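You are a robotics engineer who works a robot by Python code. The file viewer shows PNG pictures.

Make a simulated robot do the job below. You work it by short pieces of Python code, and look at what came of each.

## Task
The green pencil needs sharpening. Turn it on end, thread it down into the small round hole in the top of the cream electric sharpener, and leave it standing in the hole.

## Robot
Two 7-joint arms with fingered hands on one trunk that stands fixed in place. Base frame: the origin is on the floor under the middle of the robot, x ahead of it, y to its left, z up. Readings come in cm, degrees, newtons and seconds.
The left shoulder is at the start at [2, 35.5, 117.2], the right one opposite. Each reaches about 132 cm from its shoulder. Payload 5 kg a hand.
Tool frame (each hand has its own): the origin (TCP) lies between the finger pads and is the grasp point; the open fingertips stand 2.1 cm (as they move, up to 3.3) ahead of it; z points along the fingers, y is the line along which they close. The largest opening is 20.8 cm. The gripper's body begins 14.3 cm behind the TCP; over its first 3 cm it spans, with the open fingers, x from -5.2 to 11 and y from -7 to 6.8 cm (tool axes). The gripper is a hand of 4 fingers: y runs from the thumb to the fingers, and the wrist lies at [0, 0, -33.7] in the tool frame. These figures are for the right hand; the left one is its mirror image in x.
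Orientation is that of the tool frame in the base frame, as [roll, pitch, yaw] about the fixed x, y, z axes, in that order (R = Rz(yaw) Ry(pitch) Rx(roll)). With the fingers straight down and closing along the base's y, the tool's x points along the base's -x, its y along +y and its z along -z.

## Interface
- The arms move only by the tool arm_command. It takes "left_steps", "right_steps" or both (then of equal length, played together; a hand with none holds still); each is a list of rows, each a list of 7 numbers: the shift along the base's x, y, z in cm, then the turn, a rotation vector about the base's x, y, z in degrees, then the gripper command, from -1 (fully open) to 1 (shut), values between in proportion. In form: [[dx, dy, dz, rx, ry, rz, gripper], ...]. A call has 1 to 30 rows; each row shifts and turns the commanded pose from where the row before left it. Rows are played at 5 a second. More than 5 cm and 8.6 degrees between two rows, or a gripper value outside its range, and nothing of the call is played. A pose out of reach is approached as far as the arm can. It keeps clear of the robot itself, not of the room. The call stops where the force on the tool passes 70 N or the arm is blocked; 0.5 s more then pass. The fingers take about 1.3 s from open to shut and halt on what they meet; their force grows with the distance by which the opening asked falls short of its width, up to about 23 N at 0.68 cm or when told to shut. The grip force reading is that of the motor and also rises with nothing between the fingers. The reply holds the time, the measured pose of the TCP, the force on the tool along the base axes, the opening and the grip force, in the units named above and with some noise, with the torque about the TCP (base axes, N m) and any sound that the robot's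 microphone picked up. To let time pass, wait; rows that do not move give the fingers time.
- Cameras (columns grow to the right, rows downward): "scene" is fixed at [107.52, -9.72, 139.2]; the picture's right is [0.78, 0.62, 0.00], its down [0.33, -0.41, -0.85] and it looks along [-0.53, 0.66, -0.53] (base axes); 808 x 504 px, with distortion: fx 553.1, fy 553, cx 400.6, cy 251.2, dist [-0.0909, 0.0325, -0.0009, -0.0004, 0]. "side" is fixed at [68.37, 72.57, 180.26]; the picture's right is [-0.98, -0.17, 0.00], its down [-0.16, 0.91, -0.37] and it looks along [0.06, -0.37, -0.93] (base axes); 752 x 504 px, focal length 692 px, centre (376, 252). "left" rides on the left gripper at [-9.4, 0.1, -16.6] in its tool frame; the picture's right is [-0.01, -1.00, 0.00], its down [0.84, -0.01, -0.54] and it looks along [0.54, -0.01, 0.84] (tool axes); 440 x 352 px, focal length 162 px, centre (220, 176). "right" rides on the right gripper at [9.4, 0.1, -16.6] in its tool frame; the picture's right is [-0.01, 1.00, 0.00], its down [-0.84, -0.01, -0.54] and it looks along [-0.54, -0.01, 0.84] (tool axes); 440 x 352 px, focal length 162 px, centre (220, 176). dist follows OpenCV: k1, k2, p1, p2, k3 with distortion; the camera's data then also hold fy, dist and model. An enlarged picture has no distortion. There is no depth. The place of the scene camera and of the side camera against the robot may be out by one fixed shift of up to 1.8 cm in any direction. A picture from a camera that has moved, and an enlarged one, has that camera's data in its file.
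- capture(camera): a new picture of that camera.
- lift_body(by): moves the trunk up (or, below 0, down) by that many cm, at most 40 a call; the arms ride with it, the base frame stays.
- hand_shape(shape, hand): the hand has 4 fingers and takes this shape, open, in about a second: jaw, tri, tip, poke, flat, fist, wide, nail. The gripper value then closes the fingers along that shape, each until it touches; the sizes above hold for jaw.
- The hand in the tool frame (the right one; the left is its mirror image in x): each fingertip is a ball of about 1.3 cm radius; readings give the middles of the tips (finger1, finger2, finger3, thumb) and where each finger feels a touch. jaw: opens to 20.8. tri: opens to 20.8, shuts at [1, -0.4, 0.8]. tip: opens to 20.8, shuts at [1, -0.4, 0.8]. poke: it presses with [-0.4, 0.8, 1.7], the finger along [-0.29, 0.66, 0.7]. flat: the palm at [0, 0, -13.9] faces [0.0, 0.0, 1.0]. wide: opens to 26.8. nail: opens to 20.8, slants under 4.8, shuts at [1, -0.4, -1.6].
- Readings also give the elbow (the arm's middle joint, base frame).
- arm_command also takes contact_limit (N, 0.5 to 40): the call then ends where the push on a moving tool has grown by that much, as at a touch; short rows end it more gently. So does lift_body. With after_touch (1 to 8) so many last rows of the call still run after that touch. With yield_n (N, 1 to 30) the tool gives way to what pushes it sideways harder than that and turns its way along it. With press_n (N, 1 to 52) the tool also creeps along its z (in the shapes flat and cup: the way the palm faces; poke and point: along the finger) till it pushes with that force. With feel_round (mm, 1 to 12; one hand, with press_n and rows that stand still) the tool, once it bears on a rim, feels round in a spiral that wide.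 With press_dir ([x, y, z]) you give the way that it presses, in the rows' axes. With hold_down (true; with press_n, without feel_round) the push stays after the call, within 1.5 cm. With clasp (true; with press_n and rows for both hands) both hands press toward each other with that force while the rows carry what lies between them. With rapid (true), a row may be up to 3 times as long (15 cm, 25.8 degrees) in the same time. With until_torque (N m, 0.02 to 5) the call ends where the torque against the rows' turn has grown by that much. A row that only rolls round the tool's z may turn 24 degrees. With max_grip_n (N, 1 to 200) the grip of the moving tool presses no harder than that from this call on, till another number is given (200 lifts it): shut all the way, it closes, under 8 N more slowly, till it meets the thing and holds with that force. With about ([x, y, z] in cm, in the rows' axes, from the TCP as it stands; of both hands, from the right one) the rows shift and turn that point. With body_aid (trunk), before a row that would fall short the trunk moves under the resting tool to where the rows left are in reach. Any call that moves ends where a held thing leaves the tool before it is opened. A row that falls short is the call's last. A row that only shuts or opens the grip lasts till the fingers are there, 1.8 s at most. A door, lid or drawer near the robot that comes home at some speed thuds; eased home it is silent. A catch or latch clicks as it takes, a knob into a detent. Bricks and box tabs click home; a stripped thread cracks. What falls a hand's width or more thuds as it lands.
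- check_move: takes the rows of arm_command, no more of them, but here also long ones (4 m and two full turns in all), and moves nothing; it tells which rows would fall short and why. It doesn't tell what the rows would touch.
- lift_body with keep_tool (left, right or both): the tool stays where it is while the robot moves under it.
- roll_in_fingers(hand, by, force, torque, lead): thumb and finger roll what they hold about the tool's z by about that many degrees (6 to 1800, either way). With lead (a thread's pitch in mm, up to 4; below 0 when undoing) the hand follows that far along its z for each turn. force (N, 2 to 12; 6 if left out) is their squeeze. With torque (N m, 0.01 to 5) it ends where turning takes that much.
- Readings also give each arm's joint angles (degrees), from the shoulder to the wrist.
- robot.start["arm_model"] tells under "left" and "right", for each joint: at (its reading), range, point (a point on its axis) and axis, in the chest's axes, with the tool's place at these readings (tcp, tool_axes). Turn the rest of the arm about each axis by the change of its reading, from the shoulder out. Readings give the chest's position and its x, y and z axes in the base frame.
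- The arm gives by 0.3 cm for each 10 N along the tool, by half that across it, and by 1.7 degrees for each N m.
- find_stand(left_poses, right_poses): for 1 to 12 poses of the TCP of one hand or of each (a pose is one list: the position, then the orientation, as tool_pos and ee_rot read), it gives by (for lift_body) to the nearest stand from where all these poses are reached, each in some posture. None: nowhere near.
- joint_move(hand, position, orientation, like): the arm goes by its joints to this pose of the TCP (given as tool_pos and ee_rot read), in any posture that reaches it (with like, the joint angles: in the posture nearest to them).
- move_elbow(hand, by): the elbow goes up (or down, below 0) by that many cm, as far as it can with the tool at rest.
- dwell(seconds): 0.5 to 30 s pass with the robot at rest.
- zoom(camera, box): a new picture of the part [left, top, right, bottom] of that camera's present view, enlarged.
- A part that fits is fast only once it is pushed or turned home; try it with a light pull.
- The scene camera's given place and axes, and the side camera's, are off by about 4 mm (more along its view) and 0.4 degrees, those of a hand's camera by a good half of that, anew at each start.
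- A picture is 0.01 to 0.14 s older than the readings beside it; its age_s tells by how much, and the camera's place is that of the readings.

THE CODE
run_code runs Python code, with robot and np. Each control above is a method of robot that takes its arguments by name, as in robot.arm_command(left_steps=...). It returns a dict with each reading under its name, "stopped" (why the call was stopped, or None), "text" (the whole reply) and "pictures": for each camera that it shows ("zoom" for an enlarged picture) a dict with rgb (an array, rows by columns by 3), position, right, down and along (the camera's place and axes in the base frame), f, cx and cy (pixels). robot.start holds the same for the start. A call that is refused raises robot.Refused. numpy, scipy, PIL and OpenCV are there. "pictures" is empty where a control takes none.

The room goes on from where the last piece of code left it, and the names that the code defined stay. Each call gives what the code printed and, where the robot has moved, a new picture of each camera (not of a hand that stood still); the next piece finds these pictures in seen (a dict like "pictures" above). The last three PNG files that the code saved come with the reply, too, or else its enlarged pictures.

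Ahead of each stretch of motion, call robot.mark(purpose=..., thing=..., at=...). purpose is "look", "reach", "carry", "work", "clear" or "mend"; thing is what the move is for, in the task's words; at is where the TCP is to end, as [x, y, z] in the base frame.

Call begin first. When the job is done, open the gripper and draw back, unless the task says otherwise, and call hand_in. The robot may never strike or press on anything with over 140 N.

Request:
begin()

```text
The code runs in /workdir/runs/start0.
time: 0.0
left_tool_pos: [39.91, 54.47, 106.37]
left_ee_rot: [180.0, 0.0, -144.5]
left_wrist_force: [-0.2, -0.6, -0.7]
left_moment: [0.02, 0.0, -0.02]
left_finger_gap: 20.78
left_finger_force: 0.0
left_shape: jaw
left_fingertips: [[-2.89, 11.65, 0.81], [2.91, 11.72, 0.81], [2.88, -11.68, 0.81], [-2.95, -11.68, 0.83]]
left_joint angles: [8.1, 108.4, 14.4, 130.3, -61.4, 94.6, -12.0]
left_elbow: [3.36, 83.65, 134.53]
right_tool_pos: [44.91, 12.92, 107.01]
right_ee_rot: [-180.0, 0.0, -144.5]
right_wrist_force: [0.4, -0.2, -0.4]
right_moment: [0.02, 0.01, -0.01]
right_finger_gap: 20.8
right_finger_force: 0.0
right_shape: jaw
right_fingertips: [[2.89, 11.6, 0.85], [-2.91, 11.59, 0.84], [-2.89, -11.62, 0.87], [2.88, -11.71, 0.73]]
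right_joint angles: [105.4, 1.2, -77.0, 99.9, -72.4, 99.9, 156.5]
right_elbow: [50.85, -32.98, 131.34]
trunk travel left (down, up): [-55.0, 7.1]
chest position: [0.08, 0.11, 117.26]
chest axes: [[1.0, 0.0, -0.0016], [0.0, 1.0, 0.0], [0.0016, 0.0, 1.0]]
at 0 s; pictures: scene, right, left, side
```

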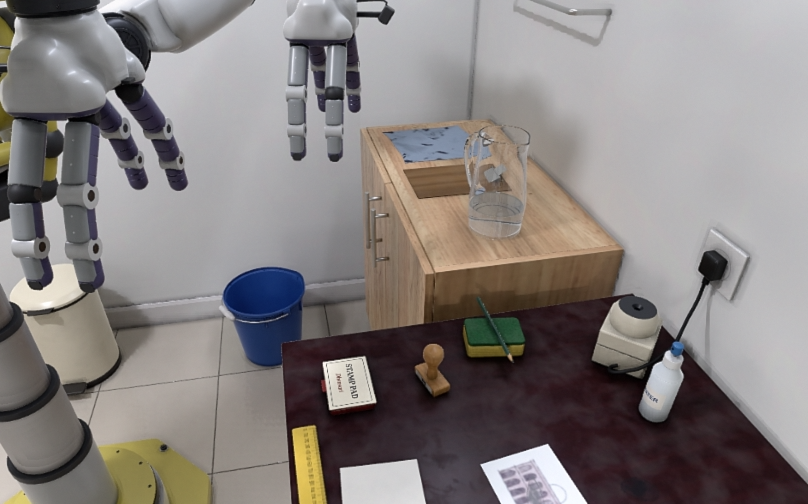

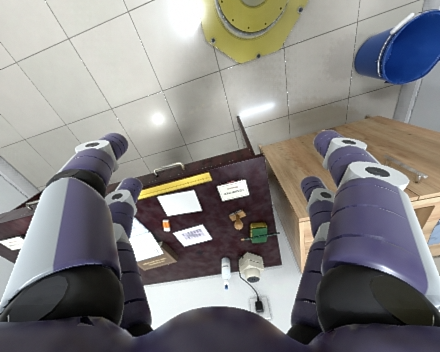

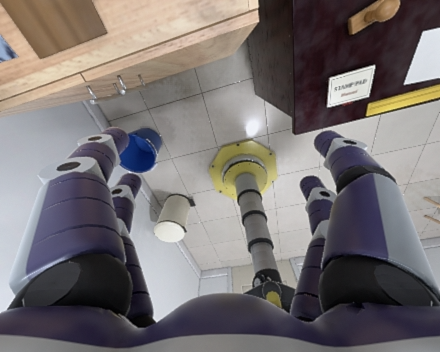

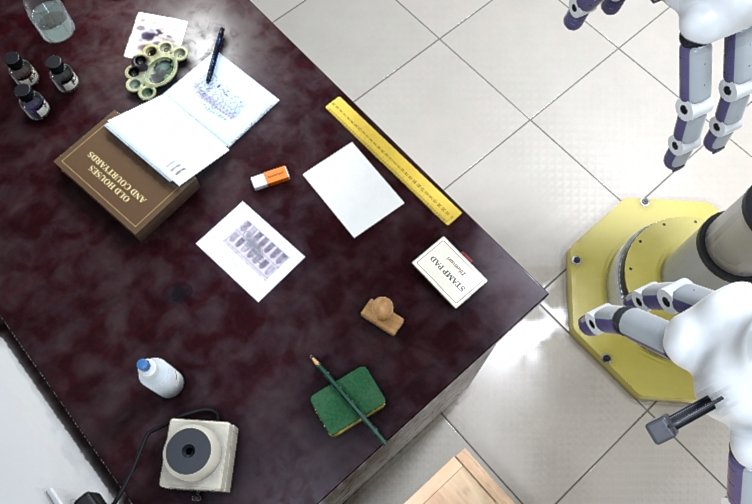

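```python
import numpy as np, cv2
from PIL import Image
print(robot.start.keys())
for k,v in robot.start['pictures'].items():
    print(k,{a:(b if a!='rgb' else b.shape) for a,b in v.items()})
print(robot.start['arm_model'])
z1=robot.zoom(camera='side',box=[290,335,410,455])
z2=robot.zoom(camera='side',box=[140,400,260,504])
z3=robot.zoom(camera='scene',box=[440,280,560,380])
print(z1['text'])
```

```text
dict_keys(['stopped', 'text', 'time', 'left_tool_pos', 'left_ee_rot', 'left_wrist_force', 'left_moment', 'left_finger_gap', 'left_finger_force', 'left_shape', 'left_fingertips', 'left_joint angles', 'left_elbow', 'right_tool_pos', 'right_ee_rot', 'right_wrist_force', 'right_moment', 'right_finger_gap', 'right_finger_force', 'right_shape', 'right_fingertips', 'right_joint angles', 'right_elbow', 'trunk travel left (down, up)', 'chest position', 'chest axes', 'pictures', 'arm_model'])
scene {'position': array([107.52,  -9.72, 139.2 ]), 'right': array([0.7816, 0.6237, 0.    ]), 'down': array([ 0.3308, -0.4145, -0.8478]), 'along': array([-0.5288,  0.6627, -0.5303]), 'f': 553.1, 'cx': 400.6, 'cy': 251.2, 'fy': 553.0, 'dist': array([-0.0909,  0.0325, -0.0009, -0.0004,  0.    ]), 'model': 'radial', 'age_s': 0.088, 'rgb': (504, 808, 3)}
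right {'position': array([ 37.  ,   7.49, 123.62]), 'right': array([-5.689e-01,  8.225e-01,  6.000e-04]), 'down': array([0.6926, 0.4786, 0.5397]), 'along': array([ 0.4436,  0.3074, -0.8419]), 'f': 162.1, 'cx': 220.0, 'cy': 176.0, 'age_s': 0.045, 'rgb': (352, 440, 3)}
left {'position': array([ 47.5 ,  59.87, 122.86]), 'right': array([ 5.934e-01, -8.049e-01,  4.000e-04]), 'down': array([-0.6786, -0.5001,  0.5381]), 'along': array([-0.4329, -0.3195, -0.8429]), 'f': 162.1, 'cx': 220.0, 'cy': 176.0, 'age_s': 0.038, 'rgb': (352, 440, 3)}
side {'position': array([ 68.37,  72.57, 180.26]), 'right': array([-0.9847, -0.1743,  0.    ]), 'down': array([-0.1617,  0.9139, -0.3724]), 'along': array([ 0.0649, -0.3667, -0.9281]), 'f': 692.4, 'cx': 376.0, 'cy': 252.0, 'age_s': 0.057, 'rgb': (504, 752, 3)}
{'left': {'at': [8.15, 108.42, 14.4, 130.25, -61.39, 94.57, -12.02], 'range': [[-66.0, 170.0], [-23.0, 147.0], [-147.0, 147.0], [2.0, 144.0], [-164.0, 164.0], [-115.0, 115.0], [-172.0, 172.0]], 'point': [[2.0, 26.86, 0.0], [2.0, 35.53, 0.0], [1.32, 50.04, 4.78], [3.16, 83.59, 17.32], [16.32, 75.96, 20.31], [39.84, 54.43, 22.9], [39.85, 54.43, 17.4]], 'axis': [[0.0, -1.0, 0.0], [0.9899, 0.0, 0.1417], [0.0448, -0.9488, -0.3128], [0.3763, 0.3061, -0.8745], [-0.7352, 0.673, -0.0808], [0.6752, 0.7377, 0.0011], [-0.0016, 0.0, 1.0]], 'slides': [False, False, False, False, False, False, False], 'tcp': [39.9, 54.43, -10.82], 'tool_axes': [[-0.814, -0.5809, -0.0013], [-0.5809, 0.814, -0.0009], [0.0016, 0.0, -1.0]]}, 'right': {'at': [105.39, 1.15, -77.02, 99.89, -72.4, 99.94, 156.53], 'range': [[-66.0, 170.0], [-23.0, 147.0], [-147.0, 147.0], [2.0, 144.0], [-164.0, 164.0], [-115.0, 115.0], [-172.0, 172.0]], 'point': [[2.0, -26.86, 0.0], [2.0, -35.53, 0.0], [16.74, -35.84, 4.06], [50.98, -32.93, 14.34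], [51.38, -17.89, 18.06], [44.81, 12.92, 23.59], [44.82, 12.93, 18.09]], 'axis': [[0.0, -1.0, 0.0], [0.2653, 0.0, -0.9642], [0.964, -0.0201, 0.2653], [-0.2629, -0.2246, 0.9383], [-0.2056, 0.9632, 0.1729], [-0.978, -0.2085, -0.0016], [0.0015, 0.0006, -1.0]], 'slides': [False, False, False, False, False, False, False], 'tcp': [44.86, 12.94, -10.13], 'tool_axes': [[-0.8141, -0.5807, -0.0016], [-0.5807, 0.8141, -0.0004], [0.0015, 0.0006, -1.0]]}}
4.20 times; it has an f, cx and cy of its own
at 0 s; pictures: 002_zoom.png, 003_zoom.png, 004_zoom.png
```

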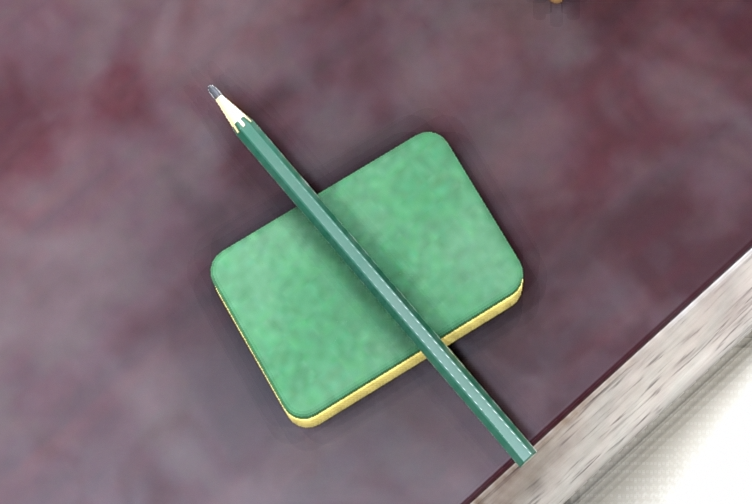

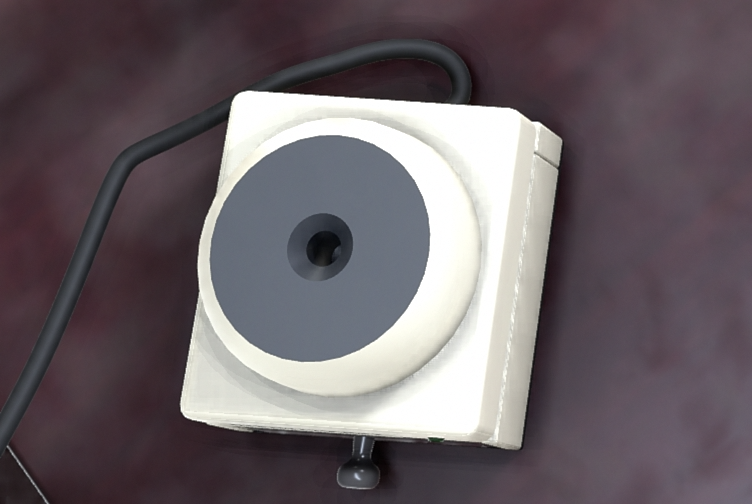

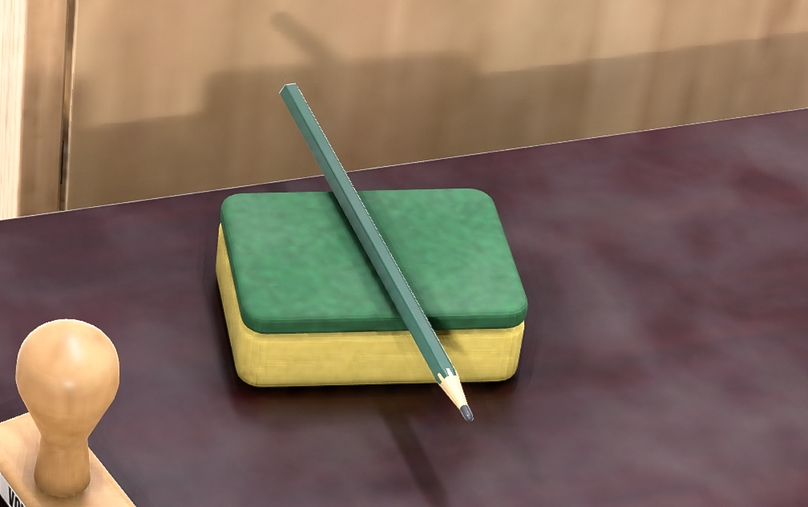

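```python
z4=robot.zoom(camera='scene',box=[575,285,695,395])
def ray(c,u,v):
    x=(u-c['cx'])/c['f']; y=(v-c['cy'])/c.get('fy',c['f'])
    if 'dist' in c and c['dist'] is not None and np.any(np.array(c['dist'])!=0):
        K=np.array([[c['f'],0,c['cx']],[0,c.get('fy',c['f']),c['cy']],[0,0,1]])
        x,y=cv2.undistortPoints(np.array([[[u,v]]],float),K,np.array(c['dist']))[0,0]
    d=np.array(c['along'])+x*np.array(c['right'])+y*np.array(c['down'])
    return np.array(c['position'],float),d/np.linalg.norm(d)
def tri(*rs):
    A=np.zeros((3,3));b=np.zeros(3)
    for o,d in rs:
        M=np.eye(3)-np.outer(d,d);A+=M;b+=M@o
    p=np.linalg.solve(A,b)
    return p,[np.linalg.norm(np.cross(p-o,d)) for o,d in rs]
def proj(c,p):
    q=np.array(p)-c['position']; x=q@c['right']/(q@c['along']); y=q@c['down']/(q@c['along'])
    if 'dist' in c and c['dist'] is not None:
        k1,k2,p1,p2,k3=c['dist']; r2=x*x+y*y; s=1+k1*r2+k2*r2*r2
        x,y=x*s+2*p1*x*y+p2*(r2+2*x*x), y*s+p1*(r2+2*y*y)+2*p2*x*y
    return np.array([c['cx']+c['f']*x,c['cy']+c.get('fy',c['f'])*y])
def onz(r,z):
    o,d=r; return o+d*(z-o[2])/d[2]
Z=[z['pictures']['zoom'] for z in (z1,z2,z3,z4)]
for z in Z: print({a:(b if a!='rgb' else b.shape) for a,b in z.items()})
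print('tip',tri(ray(Z[0],211,87),ray(Z[2],470,419)))
print('end',tri(ray(Z[0],527,459),ray(Z[2],288,87)))
print('cone base',tri(ray(Z[0],243,125),ray(Z[2],447,375)))
```

```text
{'position': array([ 68.37,  72.57, 180.26]), 'right': array([-0.9847, -0.1743,  0.    ]), 'down': array([-0.1617,  0.9139, -0.3724]), 'along': array([ 0.0649, -0.3667, -0.9281]), 'f': 2907.9, 'cx': 485.2, 'cy': -348.6, 'age_s': 0.057, 'rgb': (504, 752, 3)}
{'position': array([ 68.37,  72.57, 180.26]), 'right': array([-0.9847, -0.1743,  0.    ]), 'down': array([-0.1617,  0.9139, -0.3724]), 'along': array([ 0.0649, -0.3667, -0.9281]), 'f': 3355.3, 'cx': 1228.9, 'cy': -717.2, 'age_s': 0.057, 'rgb': (504, 752, 3)}
{'position': array([107.52,  -9.72, 139.2 ]), 'right': array([0.7816, 0.6237, 0.    ]), 'down': array([ 0.3308, -0.4145, -0.8478]), 'along': array([-0.5288,  0.6627, -0.5303]), 'f': 2754.0, 'cx': -96.3, 'cy': -143.7, 'age_s': 0.088, 'rgb': (507, 808, 3)}
{'position': array([107.52,  -9.72, 139.2 ]), 'right': array([0.7816, 0.6237, 0.    ]), 'down': array([ 0.3308, -0.4145, -0.8478]), 'along': array([-0.5288,  0.6627, -0.5303]), 'f': 2449.4, 'cx': -658.4, 'cy': -151.4, 'age_s': 0.088, 'rgb': (507, 808, 3)}
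tip (array([81.98320313, 50.59905728, 79.16720913]), [np.float64(0.11707763472052311), np.float64(0.11707763472052772)])
end (array([68.79804844, 61.23503427, 79.58026954]), [np.float64(0.15893451930051175), np.float64(0.15893451930054392)])
cone base (array([80.54837511, 51.7528312 , 79.32686491]), [np.float64(0.14375566359868686), np.float64(0.1437556635986994)])
at 0 s; pictures: 005_zoom.png
```

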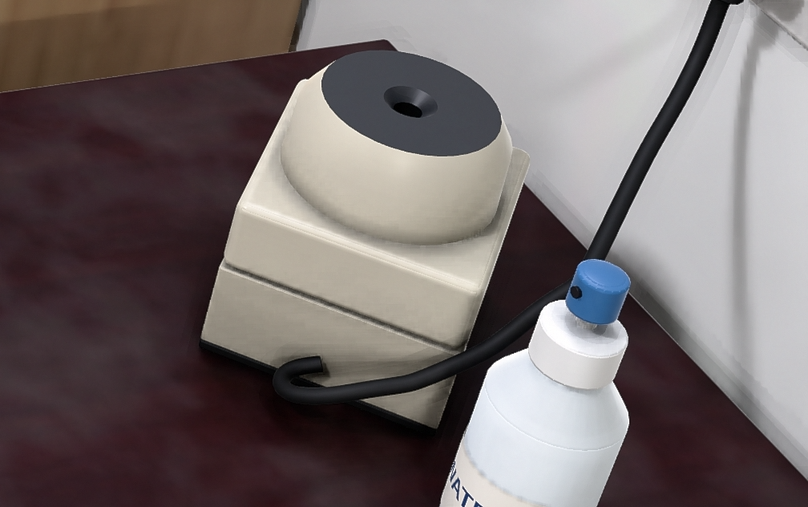

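```python
S=robot.start['pictures']
print('hole',tri(ray(Z[1],320.3,247),ray(Z[3],411,102)))
print('disc',tri(ray(Z[1],320,247.5),ray(Z[3],411,102.5)))
print('desk corner',tri(ray(S['side'],547,293),ray(S['scene'],282,343)))
print('stamp pad',tri(ray(S['side'],457,308),ray(S['scene'],367,355)))
print('bottle top',tri(ray(S['side'],142,364),ray(S['scene'],678,346)))
print('stamp top',tri(ray(S['side'],384,305),ray(S['scene'],433,354)))
print('paper corner',tri(ray(S['side'],259,301),ray(S['scene'],549,446)))
print('paper corner',tri(ray(S['side'],305,256),ray(S['scene'],481,463)))
print('paper corner',tri(ray(S['side'],355,237),ray(S['scene'],417,460)))
print('paper corner',tri(ray(S['side'],404,202),ray(S['scene'],340,468)))
for p in [(211,270),(430,131),(524,275),(302,418)]:
    print('sponge',onz(ray(Z[0],*p),79.0))
for p in [(222,196),(488,189),(528,318),(247,322)]:
    print('sponge sc',onz(ray(Z[2],*p),79.0))
for p in [(619,294),(808,488),(282,343),(290,500)]:
    print('desk',onz(ray(S['scene'],*p),75.5))
print('socket',tri(ray(S['side'],88,500),ray(S['scene'],712,265)))
print('from right cam', proj(S['right'],[81.98,50.6,79.2]),proj(S['right'],[68.8,61.2,79.5]))
z5=robot.zoom(camera='right',box=[215,205,295,295])
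z6=robot.zoom(camera='left',box=[300,0,440,130])
```

```text
hole (array([94.32455729, 67.36425568, 85.82588079]), [np.float64(0.05488606519673844), np.float64(0.05488606519672898)])
disc (array([94.33161983, 67.37556164, 85.80011939]), [np.float64(0.05943988632783256), np.float64(0.05943988632781994)])
desk corner (array([47.55647497, 33.4130377 , 76.13619166]), [np.float64(0.2725501090556487), np.float64(0.2725501090556438)])
stamp pad (array([61.60957952, 39.04285566, 77.61966151]), [np.float64(0.03273523605764351), np.float64(0.032735236057625766)])
bottle top (array([102.56957743,  57.7525729 ,  88.91358321]), [np.float64(0.13571123780268937), np.float64(0.13571123780265532)])
stamp top (array([72.58622517, 41.89845227, 82.06544676]), [np.float64(0.00839188104838052), np.float64(0.008391881048379199)])
paper corner (array([92.51244317, 42.61553267, 75.38801113]), [np.float64(0.01463735366450224), np.float64(0.014637353664489323)])
paper corner (array([86.73099857, 33.98222356, 75.94709138]), [np.float64(0.14891815334760877), np.float64(0.14891815334758984)])
paper corner (array([79.46204445, 29.17914717, 75.65411525]), [np.float64(0.09336541879630583), np.float64(0.09336541879632329)])
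paper corner (array([72.45708455, 21.559663  , 75.97292335]), [np.float64(0.20155983843896144), np.float64(0.20155983843893657)])
sponge [80.77000197 56.90335476 79.        ]
sponge [74.1950855  50.80780107 79.        ]
sponge [70.08631975 55.18641015 79.        ]
sponge [76.68850799 61.24389776 79.        ]
sponge sc [69.81299497 55.10575333 79.        ]
sponge sc [76.78727182 61.15841445 79.        ]
sponge sc [81.00577426 56.04535066 79.        ]
sponge sc [73.97059677 50.18448482 79.        ]
desk [87.30417932 84.18025457 75.5       ]
desk [123.53067341  57.17649129  75.5       ]
desk [46.64915006 33.76471646 75.5       ]
desk [70.40363281 14.12977112 75.5       ]
socket (array([102.18961011,  75.19109364,  93.09320911]), [np.float64(0.37338670718544376), np.float64(0.3733867071854369)])
from right cam [242.5972791  239.85545652] [282.33860347 233.21864611]
at 0 s; pictures: 006_zoom.png, 007_zoom.png
```

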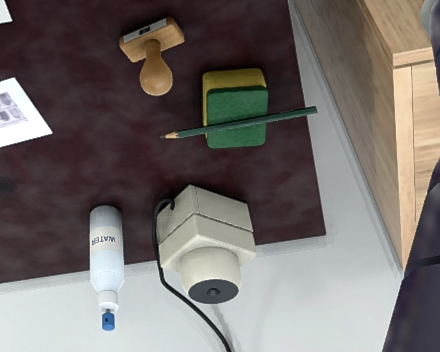

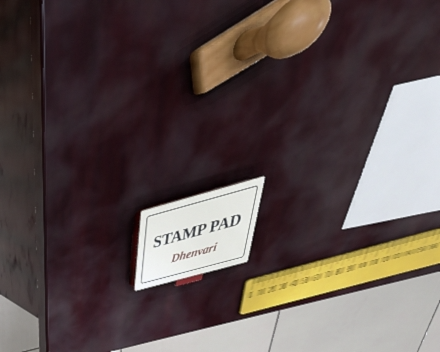

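```python
z7=robot.zoom(camera='side',box=[350,220,500,345])
z8=robot.zoom(camera='scene',box=[305,335,465,435])
z9=robot.zoom(camera='right',box=[195,165,275,235])
ZR=z5['pictures']['zoom'];ZL=z6['pictures']['zoom']
print(proj(ZR,[81.98,50.6,79.17]),proj(ZR,[68.8,61.23,79.58]),proj(ZR,[94.32,67.36,85.82]))
```

```text
[171.46387624 136.1539892 ] [327.39600518 111.15795047] [222.32494892 288.51612071]
at 0 s; pictures: 008_zoom.png, 009_zoom.png, 010_zoom.png
```

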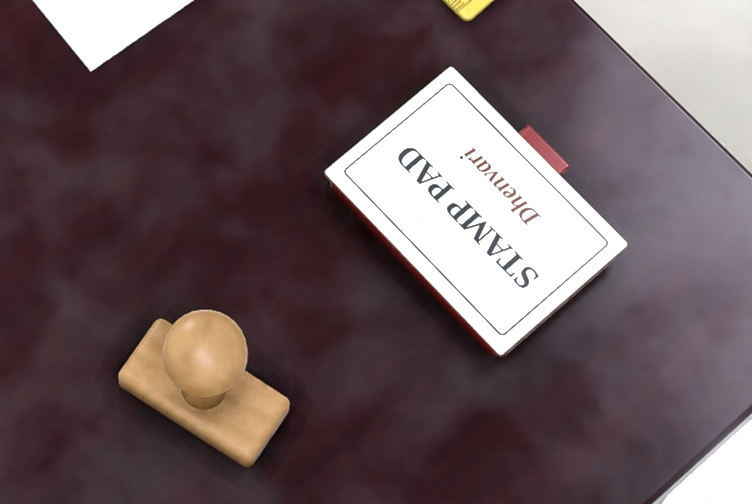

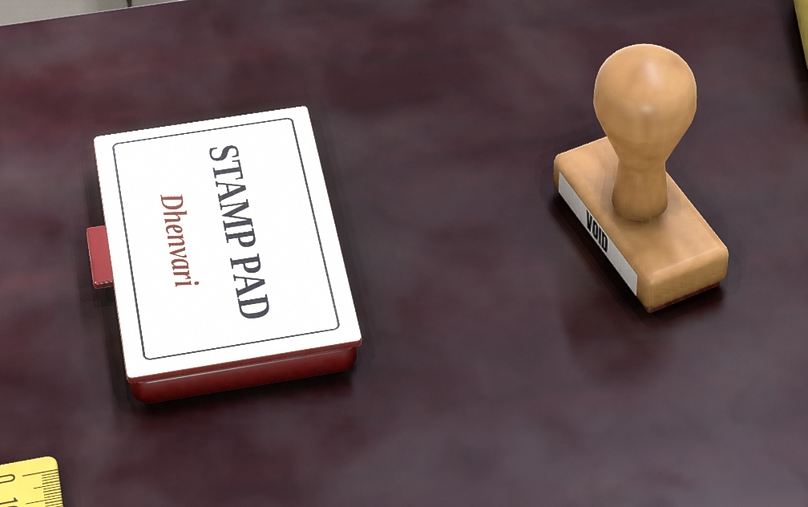

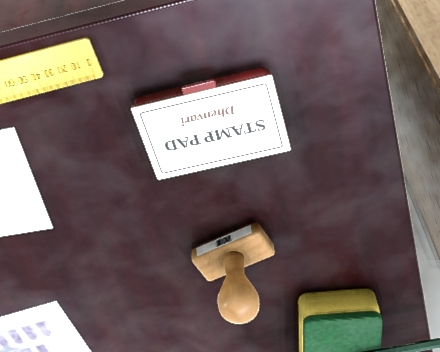

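```python
from scipy.optimize import least_squares
from scipy.spatial.transform import Rotation as Rot
Z7,Z8,Z9=[z['pictures']['zoom'] for z in (z7,z8,z9)]
obs=[] # (point, camkey, cam, u,v)
def add(n,k,c,u,v): obs.append((n,k,c,u,v))
for n,a,b,c,d in [('TL',(500,356),(307,106),(291,151),(141,210)),('TR',(324,173),(362,341),(158,180),(265,177)),('BR',(450,66),(127,378),(131,106),(247,256)),('BL',(628,244),(94,137),(272,75),(134,291))]:
    add(n,'side',Z7,*a);add(n,'scene',Z8,*b);add(n,'right',Z9,*c);add(n,'left',ZL,*d)
add('tip','side',Z[0],211,87);add('tip','scene',Z[2],470,419);add('tip','right',ZR,161,137)
add('end','side',Z[0],527,459);add('end','scene',Z[2],288,88);add('end','right',ZR,316,109.5)
add('hole','side',Z[1],320.3,247);add('hole','scene',Z[3],411,102);add('hole','right',ZR,213,292)
add('knob','side',Z7,205,352);add('knob','scene',Z8,645,95);add('knob','right',Z9,238,303)
add('pap','side',Z7,91,71);add('pap','right',Z9,53,229);add('pap','left',ZL,394,85)
add('pap2','right',Z9,14,128);add('pap2','left',ZL,342,229);add('pap2','side',S['side'],404,202);add('pap2','scene',S['scene'],340,468)
def adj(c,dp,dr):
    R=Rot.from_rotvec(np.radians(dr)).as_matrix(); c=dict(c)
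    c['position']=np.array(c['position'])+dp
    for a in('right','down','along'): c[a]=R@np.array(c[a])
    return c
def bundle(obs,verbose=True):
    names=sorted({o[0] for o in obs}); keys=['side','scene','right','left']
    P0=[tri(*[ray(o[2],o[3],o[4]) for o in obs if o[0]==n])[0] for n in names]
    def cams(x,k,c):
        i=keys.index(k); dp=x[3+6*i:6+6*i]; dr=x[6+6*i:9+6*i]
        if k in('side','scene'): dp=dp+x[:3]
        return adj(c,dp,dr)
    def res(x):
        r=list(x[:3]/1.0)
        for i,k in enumerate(keys):
            s=1 if i<2 else 0.55
            r+=list(x[3+6*i:6+6*i]/(0.28*s))+list(x[6+6*i:9+6*i]/(0.25*s))
        for n,k,c,u,v in obs:
            p=x[27+3*names.index(n):30+3*names.index(n)]
            r+=list((proj(cams(x,k,c),p)-[u,v])/1.2)
        return np.array(r)
    sol=least_squares(res,np.r_[np.zeros(27),np.ravel(P0)])
    x=sol.x; C=np.linalg.inv(sol.jac.T@sol.jac); sd=np.sqrt(np.diag(C))
    if verbose:
        print('shift',x[:3].round(2),sd[:3].round(2)); print(x[3:27].reshape(4,6).round(2))
        for i,n in enumerate(names): print(n,x[27+3*i:30+3*i].round(2),sd[27+3*i:30+3*i].round(2))
        print('res',(sol.fun[27:]*1.2).round(1))
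    return x,names,cams
bx,bn,bc=bundle(obs)
```

```text
shift [ 0.54 -0.98  0.03] [0.38 0.3  0.38]
[[ 0.03 -0.09  0.11  0.04 -0.02 -0.13]
 [ 0.01  0.01 -0.11  0.06 -0.36  0.1 ]
 [ 0.11  0.   -0.07 -0.11  0.07 -0.  ]
 [-0.13  0.02  0.07 -0.03  0.03 -0.07]]
BL [57.9  32.49 77.03] [0.16 0.16 0.25]
BR [65.79 26.13 76.94] [0.17 0.16 0.25]
TL [62.26 37.89 77.02] [0.17 0.16 0.25]
TR [70.13 31.52 76.92] [0.18 0.16 0.25]
end [69.49 60.23 79.24] [0.19 0.2  0.27]
hole [95.03 66.31 85.81] [0.27 0.22 0.26]
knob [73.32 41.11 81.64] [0.19 0.17 0.24]
pap [80.16 28.24 75.54] [0.21 0.16 0.27]
pap2 [73.06 20.56 75.57] [0.2  0.17 0.27]
tip [82.71 49.56 79.01] [0.22 0.18 0.25]
res [-0.2 -0.  -0.2 -0.1  0.  -0.2 -0.1 -0.3 -0.3 -0.5 -0.5 -0.3 -0.2 -0.6
 -0.8 -1.9  0.4  0.5  1.   0.7 -0.2  2.3 -0.3  4.7  0.   0.2 -0.5 -0.
 -0.2  0.3  0.  -0.8 -0.5  0.  -0.3 -0.1  0.1 -0.4  1.2 -0.4  1.2  0.5
  0.7  0.7 -0.5 -0.1 -0.3 -0.4 -0.1 -1.4 -0.5 -0.  -0.2 -0.2  0.1 -0.5
  0.4  0.2 -0.1 -0.7  0.5 -0.5 -0.2 -0.1  0.2 -0.2  0.4  0.8 -0.2 -0.1]
at 0 s; pictures: none, as the robot has not moved
```

```python
np.set_printoptions(precision=2,suppress=True,linewidth=150)
def cor(k,c): return bc(bx,k,c)
def P(n): i=bn.index(n); return bx[27+3*i:30+3*i].copy()
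END,TIP,HOLE=P('end'),P('tip'),P('hole')
d=TIP-END; L=np.linalg.norm(d); d[2]=0; d/=np.linalg.norm(d); n=np.array([-d[1],d[0],0])
print('L',L,'d',d,'yaw',np.degrees(np.arctan2(d[1],d[0])))
cs=cor('side',Z[0])
def sl(p): return np.array([(p-END)@d,(p-END)@n,p[2]])
for p in [(330,409),(380,381),(420,357),(450,338),(500,306),(522,285),(230,246),(300,205),(330,187),(410,136)]:
    print(p,sl(onz(ray(cs,*p),78.75)))
print('width',sl(onz(ray(cs,516,464),79.1)),sl(onz(ray(cs,537,452),79.1)))
sc,sd_=cor('scene',S['scene']),cor('side',S['side']); cr=cor('right',S['right']); cl=cor('left',S['left'])
print('cab corner',tri(ray(sd_,465,449),ray(sc,433,273)))
for zc in (75,80): print('jug base',onz(ray(sc,495,225),zc))
print('desk left edge',sl(onz(ray(sd_,547,293),75.55)),sl(onz(ray(sd_,317,503),75.55)))
def Rof(r): return Rot.from_euler('xyz',r,degrees=True)
def eul(R): return list(R.as_euler('xyz',degrees=True))
def frame(x,z): x=np.array(x,float);z=np.array(z,float); return Rot.from_matrix(np.c_[x,np.cross(z,x),z])
Rg=frame(d,[0,0,-1]); print(eul(Rg))
def rows_to(p0,R0,p1,R1,g,nn):
    rv=(R1*R0.inv()).as_rotvec(degrees=True)/nn; dp=(np.array(p1)-p0)/nn
    return [list(dp)+list(rv)+[g] for _ in range(nn)]
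p0=np.array(robot.start['left_tool_pos']);R0=Rof(robot.start['left_ee_rot'])
G=END+d*3.5+[0,0,0.7]
for yaw in (35,51):
    f=np.array([np.cos(np.radians(yaw)),np.sin(np.radians(yaw)),0]); Rf=frame([0,0,-1],f)
    rows=rows_to(p0,R0,G+[0,0,8],Rg,0.5,8)+rows_to(G+[0,0,8],Rg,G,Rg,0.5,2)+rows_to(G,Rg,G+[0,0,10],Rg,1,2)+rows_to(G+[0,0,10],Rg,HOLE+[0,0,17],Rf,1,10)+rows_to(HOLE+[0,0,17],Rf,HOLE+[0,0,8],Rf,1,2)
    print(robot.check_move(left_steps=[[float(v) for v in r] for r in rows])['text'])
```

```text
L 16.992636407237626 d [ 0.78 -0.63  0.  ] yaw -38.92373845766379
(330, 409) [ 5.71  3.96 78.75]
(380, 381) [ 5.3   2.07 78.75]
(420, 357) [ 5.01  0.52 78.75]
(450, 338) [ 4.82 -0.68 78.75]
(500, 306) [ 4.51 -2.69 78.75]
(522, 285) [ 4.55 -3.74 78.75]
(230, 246) [12.24  3.02 78.75]
(300, 205) [11.74  0.27 78.75]
(330, 187) [11.53 -0.92 78.75]
(410, 136) [11.06 -4.21 78.75]
width [ 0.15  0.42 79.1 ] [-0.02 -0.38 79.1 ]
cab corner (array([59.18, 59.49, 80.76]), [np.float64(0.6857981342087768), np.float64(0.6857981342087577)])
jug base [54.75 92.16 75.  ]
jug base [58.91 84.14 80.  ]
desk left edge [  0.91 -35.06  75.55] [ 0.68 12.5  75.55]
[np.float64(180.0), np.float64(0.0), np.float64(-38.923738457663795)]
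left hand would fall short: row 23, 24 (row 23: joint 2, 5 at its end (1 is at the shoulder); short by 4.6 cm and 1.0 degrees; another posture of the arm reaches the last pose; with body_aid the robot looks for a place from which the rows are in reach)
left fingertips at the last pose, as now bent (base frame): [[89.0, 76.4, 96.7], [89.0, 76.4, 90.9], [102.4, 57.2, 91.0], [102.4, 57.2, 96.8]]
left hand would fall short: row 23, 24 (row 23: joint 1, 2 at its end (1 is at the shoulder); short by 4.1 cm and 0.0 degrees; another posture of the arm reaches the last pose; with body_aid the robot looks for a place from which the rows are in reach)
left fingertips at the last pose, as now bent (base frame): [[86.4, 74.3, 96.7], [86.5, 74.3, 90.9], [104.6, 59.6, 91.0], [104.6, 59.6, 96.8]]
at 0 s; pictures: scene, side
```

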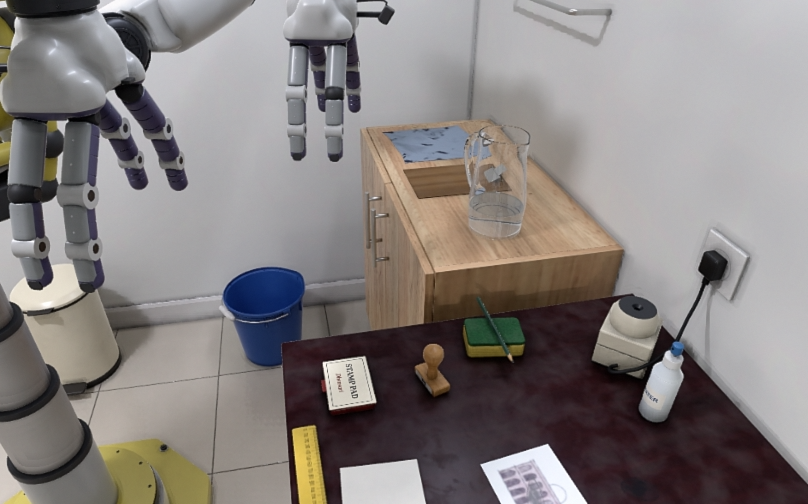

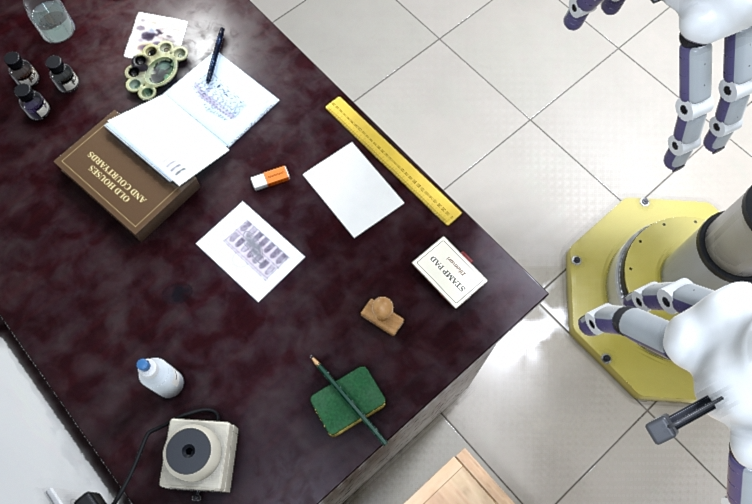

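```python
def fl(rows): return [[float(v) for v in r] for r in rows]
def poses(opt,a,yaw):
    ar=np.radians(a); f=np.array([np.cos(np.radians(yaw)),np.sin(np.radians(yaw)),0]); dn=np.array([0,0,-1.])
    zg=d*np.sin(ar)+dn*np.cos(ar); xg=(d*np.cos(ar)-dn*np.sin(ar))*opt
    zf=dn*np.sin(ar)+f*np.cos(ar); xf=(dn*np.cos(ar)-f*np.sin(ar))*opt
    return frame(xg,zg),frame(xf,zf)
for opt in (1,-1):
  for a in (0,15,30):
    for yaw in (20,40,60,80):
        Rg,Rf=poses(opt,a,yaw)
        rows=rows_to(p0,R0,G+[0,0,8],Rg,0.5,8)+rows_to(G+[0,0,8],Rg,G,Rg,0.5,2)+rows_to(G,Rg,G+[0,0,10],Rg,1,2)+rows_to(G+[0,0,10],Rg,HOLE+[0,0,17],Rf,1,10)+rows_to(HOLE+[0,0,17],Rf,HOLE+[0,0,7],Rf,1,2)
        r=robot.check_move(left_steps=fl(rows))
        print(opt,a,yaw,r['text'].split('\n')[0][:170])
print(r.keys())
```

```text
1 0 20 left hand would fall short: row 21, 22, 23, 24 (row 21: joint 2, 5 at its end (1 is at the shoulder); short by 0.6 cm and 3.0 degrees; another posture of the arm reaches 
1 0 40 left hand would fall short: row 24 (row 24: joint 1, 2, 5 at its end (1 is at the shoulder); short by 2.9 cm and 1.0 degrees; another posture of the arm reaches the last 
1 0 60 left hand would fall short: row 18, 19, 20, 21, 22, 23, 24 (row 18: joint 1, 2 at its end (1 is at the shoulder); short by 1.4 cm and 5.0 degrees; another posture of the 
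1 0 80 left hand would fall short: row 17, 18, 19, 20, 21, 22, 23, 24 (row 17: joint 1, 2 at its end (1 is at the shoulder); short by 2.7 cm and 10.0 degrees; another posture of
1 15 20 left hand would fall short: row 23, 24 (row 23: joint 1, 5 at its end (1 is at the shoulder); short by 5.2 cm and 2.0 degrees; another posture of the arm reaches the last
1 15 40 every row is in reach
1 15 60 left hand would fall short: row 23, 24 (row 23: joint 1, 2 at its end (1 is at the shoulder); short by 3.9 cm and 0.0 degrees; another posture of the arm reaches the last
1 15 80 left hand would fall short: row 19, 20, 21, 22, 23, 24 (row 19: joint 1, 2 at its end (1 is at the shoulder); short by 2.9 cm and 10.0 degrees; another posture of the arm
1 30 20 every row is in reach
1 30 40 every row is in reach
1 30 60 every row is in reach
1 30 80 left hand would fall short: row 20, 21, 22, 23, 24 (row 20: joint 1, 2 at its end (1 is at the shoulder); short by 1.1 cm and 4.0 degrees; another posture of the arm reac
-1 0 20 left hand would fall short: row 21, 22, 23, 24 (row 21: joint 2, 5 at its end (1 is at the shoulder); short by 0.6 cm and 3.0 degrees; another posture of the arm reaches 
-1 0 40 left hand would fall short: row 24 (row 24: joint 1, 2, 5 at its end (1 is at the shoulder); short by 2.9 cm and 1.0 degrees; another posture of the arm reaches the last 
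-1 0 60 left hand would fall short: row 18, 19, 20, 21, 22, 23, 24 (row 18: joint 1, 2 at its end (1 is at the shoulder); short by 1.4 cm and 5.0 degrees; another posture of the 
-1 0 80 left hand would fall short: row 17, 18, 19, 20, 21, 22, 23, 24 (row 17: joint 1, 2 at its end (1 is at the shoulder); short by 2.7 cm and 10.0 degrees; another posture of
-1 15 20 left hand would fall short: row 23, 24 (row 23: joint 1, 5, 7 at its end (1 is at the shoulder); short by 5.2 cm and 2.0 degrees; another posture of the arm reaches the l
-1 15 40 every row is in reach
-1 15 60 left hand would fall short: row 23, 24 (row 23: joint 1, 2 at its end (1 is at the shoulder); short by 4.0 cm and 0.0 degrees; another posture of the arm reaches the last
-1 15 80 left hand would fall short: row 19, 20, 21, 22, 23, 24 (row 19: joint 1, 2 at its end (1 is at the shoulder); short by 2.9 cm and 10.0 degrees; another posture of the arm
-1 30 20 every row is in reach
-1 30 40 every row is in reach
-1 30 60 every row is in reach
-1 30 80 left hand would fall short: row 20, 21, 22, 23, 24 (row 20: joint 1, 2 at its end (1 is at the shoulder); short by 1.1 cm and 4.0 degrees; another posture of the arm reac
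dict_keys(['stopped', 'text', 'left hand would fall short', 'left fingertips at the last pose, as now bent (base frame)', 'pictures'])
at 0 s; pictures: scene, side
```

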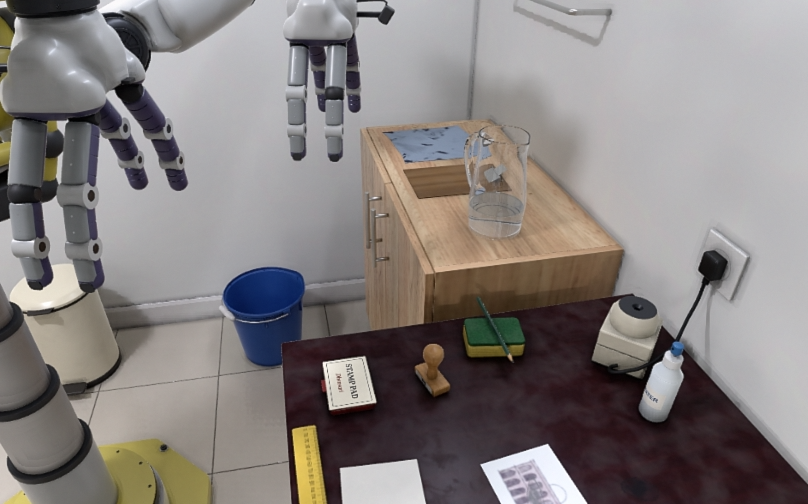

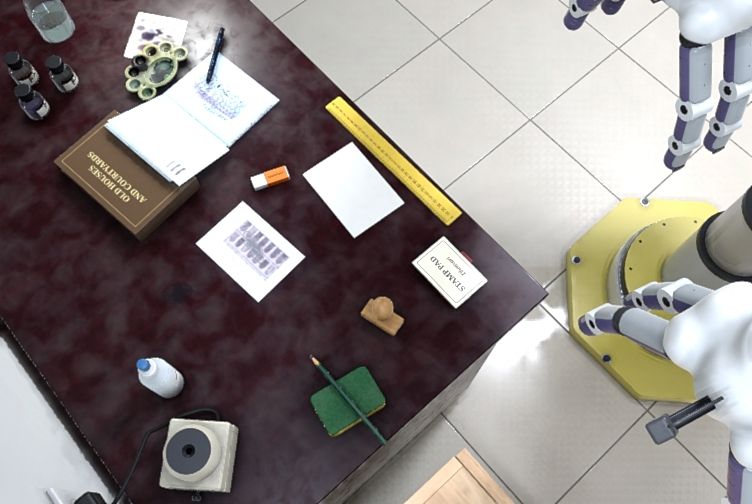

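```python
robot.mark(purpose='reach',thing='green pencil',at=[72.5,57.5,80.0])
r=robot.hand_shape(shape='tip',hand='left')
print(r['text'])
```

```text
time: 0.9
left_tool_pos: [39.92, 54.47, 106.37]
left_ee_rot: [180.0, 0.0, -144.5]
left_wrist_force: [0.3, -0.6, -0.1]
left_moment: [-0.01, -0.01, 0.01]
left_finger_gap: 20.78
left_finger_force: 0.0
left_shape: tip
left_fingertips: [[-2.89, 11.65, 0.81], [2.91, 11.72, 0.81], [2.88, -11.68, 0.81], [-2.95, -11.68, 0.83]]
left_joint angles: [8.1, 108.4, 14.4, 130.3, -61.4, 94.6, -12.0]
left_elbow: [3.36, 83.65, 134.53]
right_tool_pos: [44.91, 12.93, 107.01]
right_ee_rot: [-180.0, 0.0, -144.5]
right_wrist_force: [-0.7, 0.3, 0.5]
right_moment: [-0.02, 0.01, 0.01]
right_finger_gap: 20.8
right_finger_force: 0.0
right_shape: jaw
right_fingertips: [[2.89, 11.6, 0.85], [-2.91, 11.59, 0.84], [-2.89, -11.62, 0.87], [2.88, -11.71, 0.73]]
right_joint angles: [105.4, 1.1, -77.0, 99.9, -72.4, 99.9, 156.5]
right_elbow: [50.85, -32.98, 131.34]
trunk travel left (down, up): [-55.0, 7.1]
chest position: [0.08, 0.11, 117.26]
chest axes: [[1.0, 0.0, -0.0016], [0.0, 1.0, 0.0], [0.0016, 0.0, 1.0]]
at 1 s; pictures: scene, side
```

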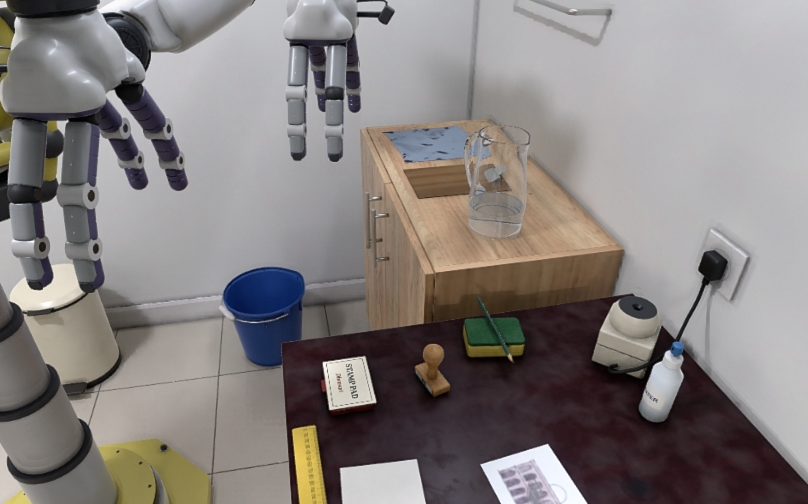

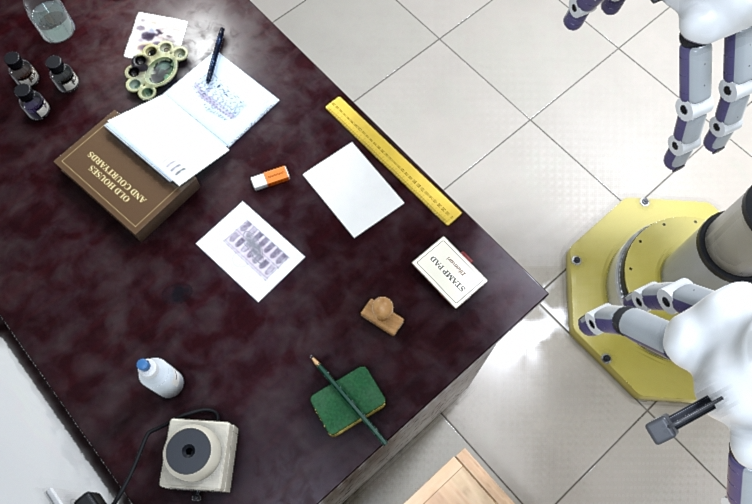

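```python
last=r
def cur(r=None):
    r=r or last
    return np.array(r['left_tool_pos'],float),Rof(r['left_ee_rot'])
def ease(N):
    t=np.linspace(0,1,N+1); 
    v=np.minimum(1,np.minimum((np.arange(N)+1)/3.5,(N-np.arange(N))/3.5)); return np.r_[0,np.cumsum(v)/v.sum()]
def mkrows(ps,Rs,gs):
    rows=[]
    for i in range(1,len(ps)):
        rows.append(list(ps[i]-ps[i-1])+list((Rs[i]*Rs[i-1].inv()).as_rotvec(degrees=True))+[gs[i]])
    a=np.array(rows); print('rows',len(rows),'max step',np.linalg.norm(a[:,:3],axis=1).max().round(2),np.linalg.norm(a[:,3:6],axis=1).max().round(2))
    return fl(rows)
def slerp(R0,R1,s): return Rot.from_rotvec((R1*R0.inv()).as_rotvec()*s)*R0
def show(r):
    for k in r:
        if k.startswith('left') or k in('stopped','time') or 'sound' in k: print(k,r[k])
jb=onz(ray(sc,495,222),80.7); o,dd=ray(sc,505,137); t=((jb-o)[:2]@dd[:2])/(dd[:2]@dd[:2]); print('jug',jb,o+dd*t)
Rg,Rf=poses(1,30,40)
PIN=np.array([-2.9,0,0.8])
gp=END+d*2.9; gp[2]=79.15
pre=gp+[0,0,8]-Rg.apply(PIN)
p0,R0=cur()
s=ease(19)
mid=(p0+pre)/2+[2,-2,5]
ps=[(1-u)**2*p0+2*u*(1-u)*mid+u*u*pre for u in s]; Rs=[slerp(R0,Rg,u) for u in s]; gs=[-1+1.6*min(1,u*1.15) for u in s]
rows=mkrows(ps,Rs,gs)
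c=robot.check_move(left_steps=rows); print(c['text'])
if 'every row is in reach' in c['text']:
    last=robot.arm_command(left_steps=rows); print(last['text']); print(pre,eul(Rg))
```

```text
jug [58.81 84.17 80.7 ] [ 58.98  84.26 100.13]
rows 19 max step 2.4 6.61
every row is in reach
left fingertips at the last pose, as now bent (base frame): [[64.4, 49.3, 87.1], [68.3, 46.1, 90.0], [83.0, 64.3, 90.0], [79.1, 67.5, 87.1]]
time: 5.4
left_tool_pos: [73.35, 57.03, 89.29]
left_ee_rot: [-179.8, -30.1, -39.0]
left_wrist_force: [-0.5, 0.9, -0.3]
left_moment: [0.01, -0.03, 0.0]
left_finger_gap: 4.07
left_finger_force: 0.2
left_shape: tip
left_fingertips: [[-2.95, 3.31, 0.79], [2.85, 3.28, 0.71], [2.91, -3.29, 0.76], [-2.89, -3.29, 0.88]]
left_joint angles: [-30.6, 120.6, 11.8, 103.8, -51.8, 36.0, 60.6]
left_elbow: [18.9, 79.24, 138.09]
right_tool_pos: [44.92, 12.92, 107.0]
right_ee_rot: [-180.0, 0.0, -144.5]
right_wrist_force: [-0.1, 0.3, -0.6]
right_moment: [0.04, 0.05, -0.02]
right_finger_gap: 20.8
right_finger_force: 0.1
right_shape: jaw
right_fingertips: [[2.89, 11.6, 0.85], [-2.91, 11.59, 0.84], [-2.89, -11.62, 0.87], [2.88, -11.71, 0.73]]
right_joint angles: [105.5, 1.1, -77.0, 99.8, -72.3, 100.0, 156.5]
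right_elbow: [51.03, -32.91, 131.52]
left joints allow a turn about the tool's z of: [240.0, -160.0]
trunk travel left (down, up): [-55.0, 7.1]
chest position: [0.03, 0.03, 117.1]
chest axes: [[1.0, 0.0, -0.0018], [0.0, 1.0, 0.0001], [0.0018, -0.0001, 1.0]]
[73.39 57.09 89.29] [np.float64(180.0), np.float64(-29.999999999999993), np.float64(-38.92373845766379)]
at 5 s; pictures: scene, left, side
```

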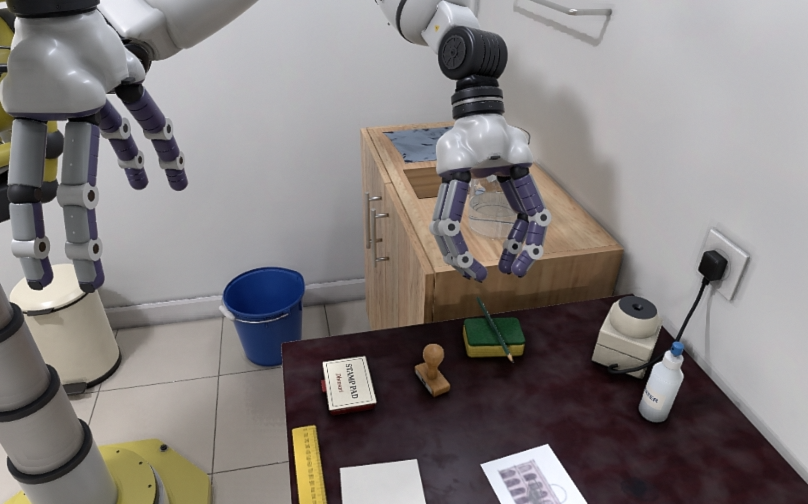

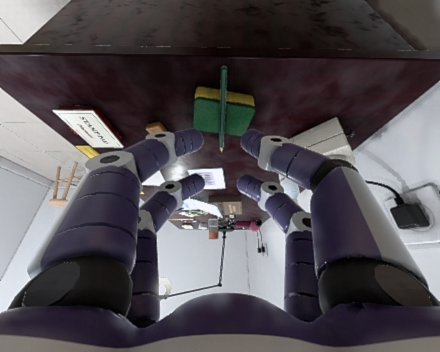

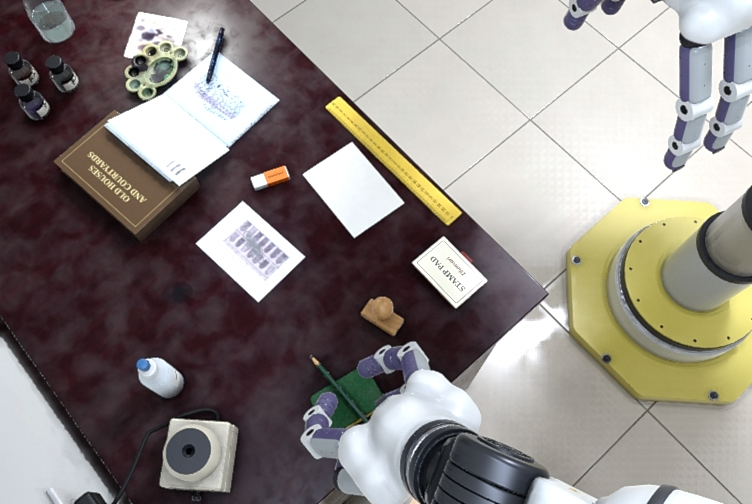

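```python
za=robot.zoom(camera='left',box=[150,55,300,175])['pictures']['zoom']
zb=robot.zoom(camera='scene',box=[420,215,580,375])['pictures']['zoom']
p,R=cur()
tips=[p+R.apply(t) for t in last['left_fingertips']]
def mark(c,pts,name,cc=None):
    im=np.ascontiguousarray(c['rgb']).copy()
    cc=cc or c
    for q in pts:
        u=proj(cc,q); cv2.drawMarker(im,(int(round(u[0])),int(round(u[1]))),(255,0,0),cv2.MARKER_CROSS,7,1); print(name,np.array(q),u)
    Image.fromarray(im).save(name+'.png')
mark(za,tips+[END,TIP,gp],'a')
mark(zb,tips+[END,TIP,gp],'b',cor('scene',zb))
```

```text
a [69.6  55.81 87.12] [125.09 250.31]
a [73.48 52.7  90.1 ] [135.33 375.64]
a [77.67 57.77 90.1 ] [281.81 377.94]
a [73.82 60.89 87.09] [296.66 253.49]
a [69.49 60.23 79.24] [214.55  52.54]
a [82.71 49.56 79.01] [207.38 290.4 ]
a [71.74 58.41 79.15] [212.62 115.71]
b [69.6  55.81 87.12] [300.59 180.86]
b [73.48 52.7  90.1 ] [336.66 186.76]
b [77.67 57.77 90.1 ] [460.41 172.23]
b [73.82 60.89 87.09] [417.81 167.96]
b [69.49 60.23 79.24] [331.13 259.53]
b [82.71 49.56 79.01] [444.3  466.66]
b [71.74 58.41 79.15] [348.06 291.45]
at 5 s; pictures: a.png, b.png
```

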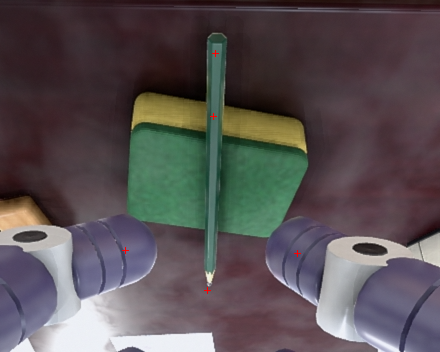

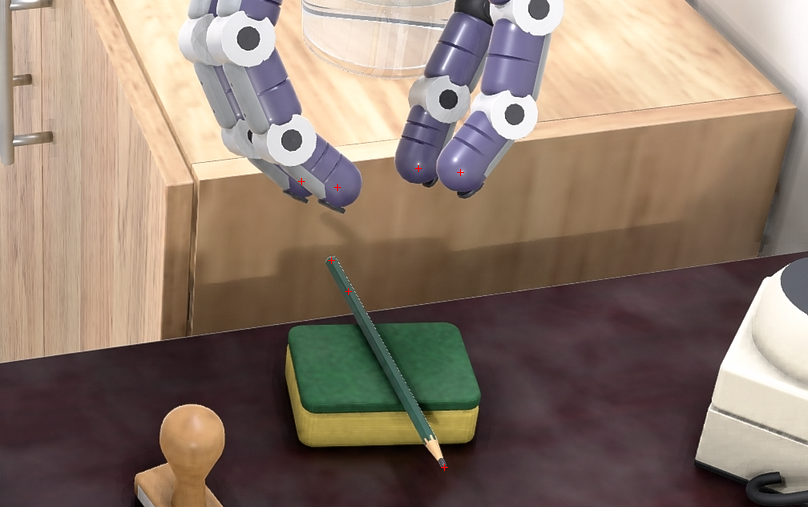

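```python
zc=robot.zoom(camera='scene',box=[455,235,545,305])['pictures']['zoom']
zd=robot.zoom(camera='left',box=[185,58,262,120])['pictures']['zoom']
ze=robot.zoom(camera='left',box=[185,110,262,172])['pictures']['zoom']
def circ(c,pts,name,cc=None,rad=1.3):
    im=np.ascontiguousarray(c['rgb']).copy(); cc=cc or c
    for q in pts:
        u=proj(cc,q); rr=rad*cc['f']/((q-cc['position'])@cc['along'])
        cv2.circle(im,(int(round(u[0])),int(round(u[1]))),int(round(rr)),(255,0,0),1); print(name,u,rr)
    Image.fromarray(im).save(name+'.png')
circ(zc,tips,'c',cor('scene',zc))
Image.fromarray(cv2.resize(zd['rgb'],None,fx=2,fy=2,interpolation=cv2.INTER_CUBIC)).save('d.png')
Image.fromarray(cv2.resize(ze['rgb'],None,fx=2,fy=2,interpolation=cv2.INTER_CUBIC)).save('e.png')
```

```text
c [171.47 270.91] 56.1487055217724
c [254.49 284.49] 59.85181057582502
c [539.3  251.06] 59.06712056237473
c [441.27 241.23] 55.453150210267
at 5 s; pictures: c.png, d.png, e.png
```

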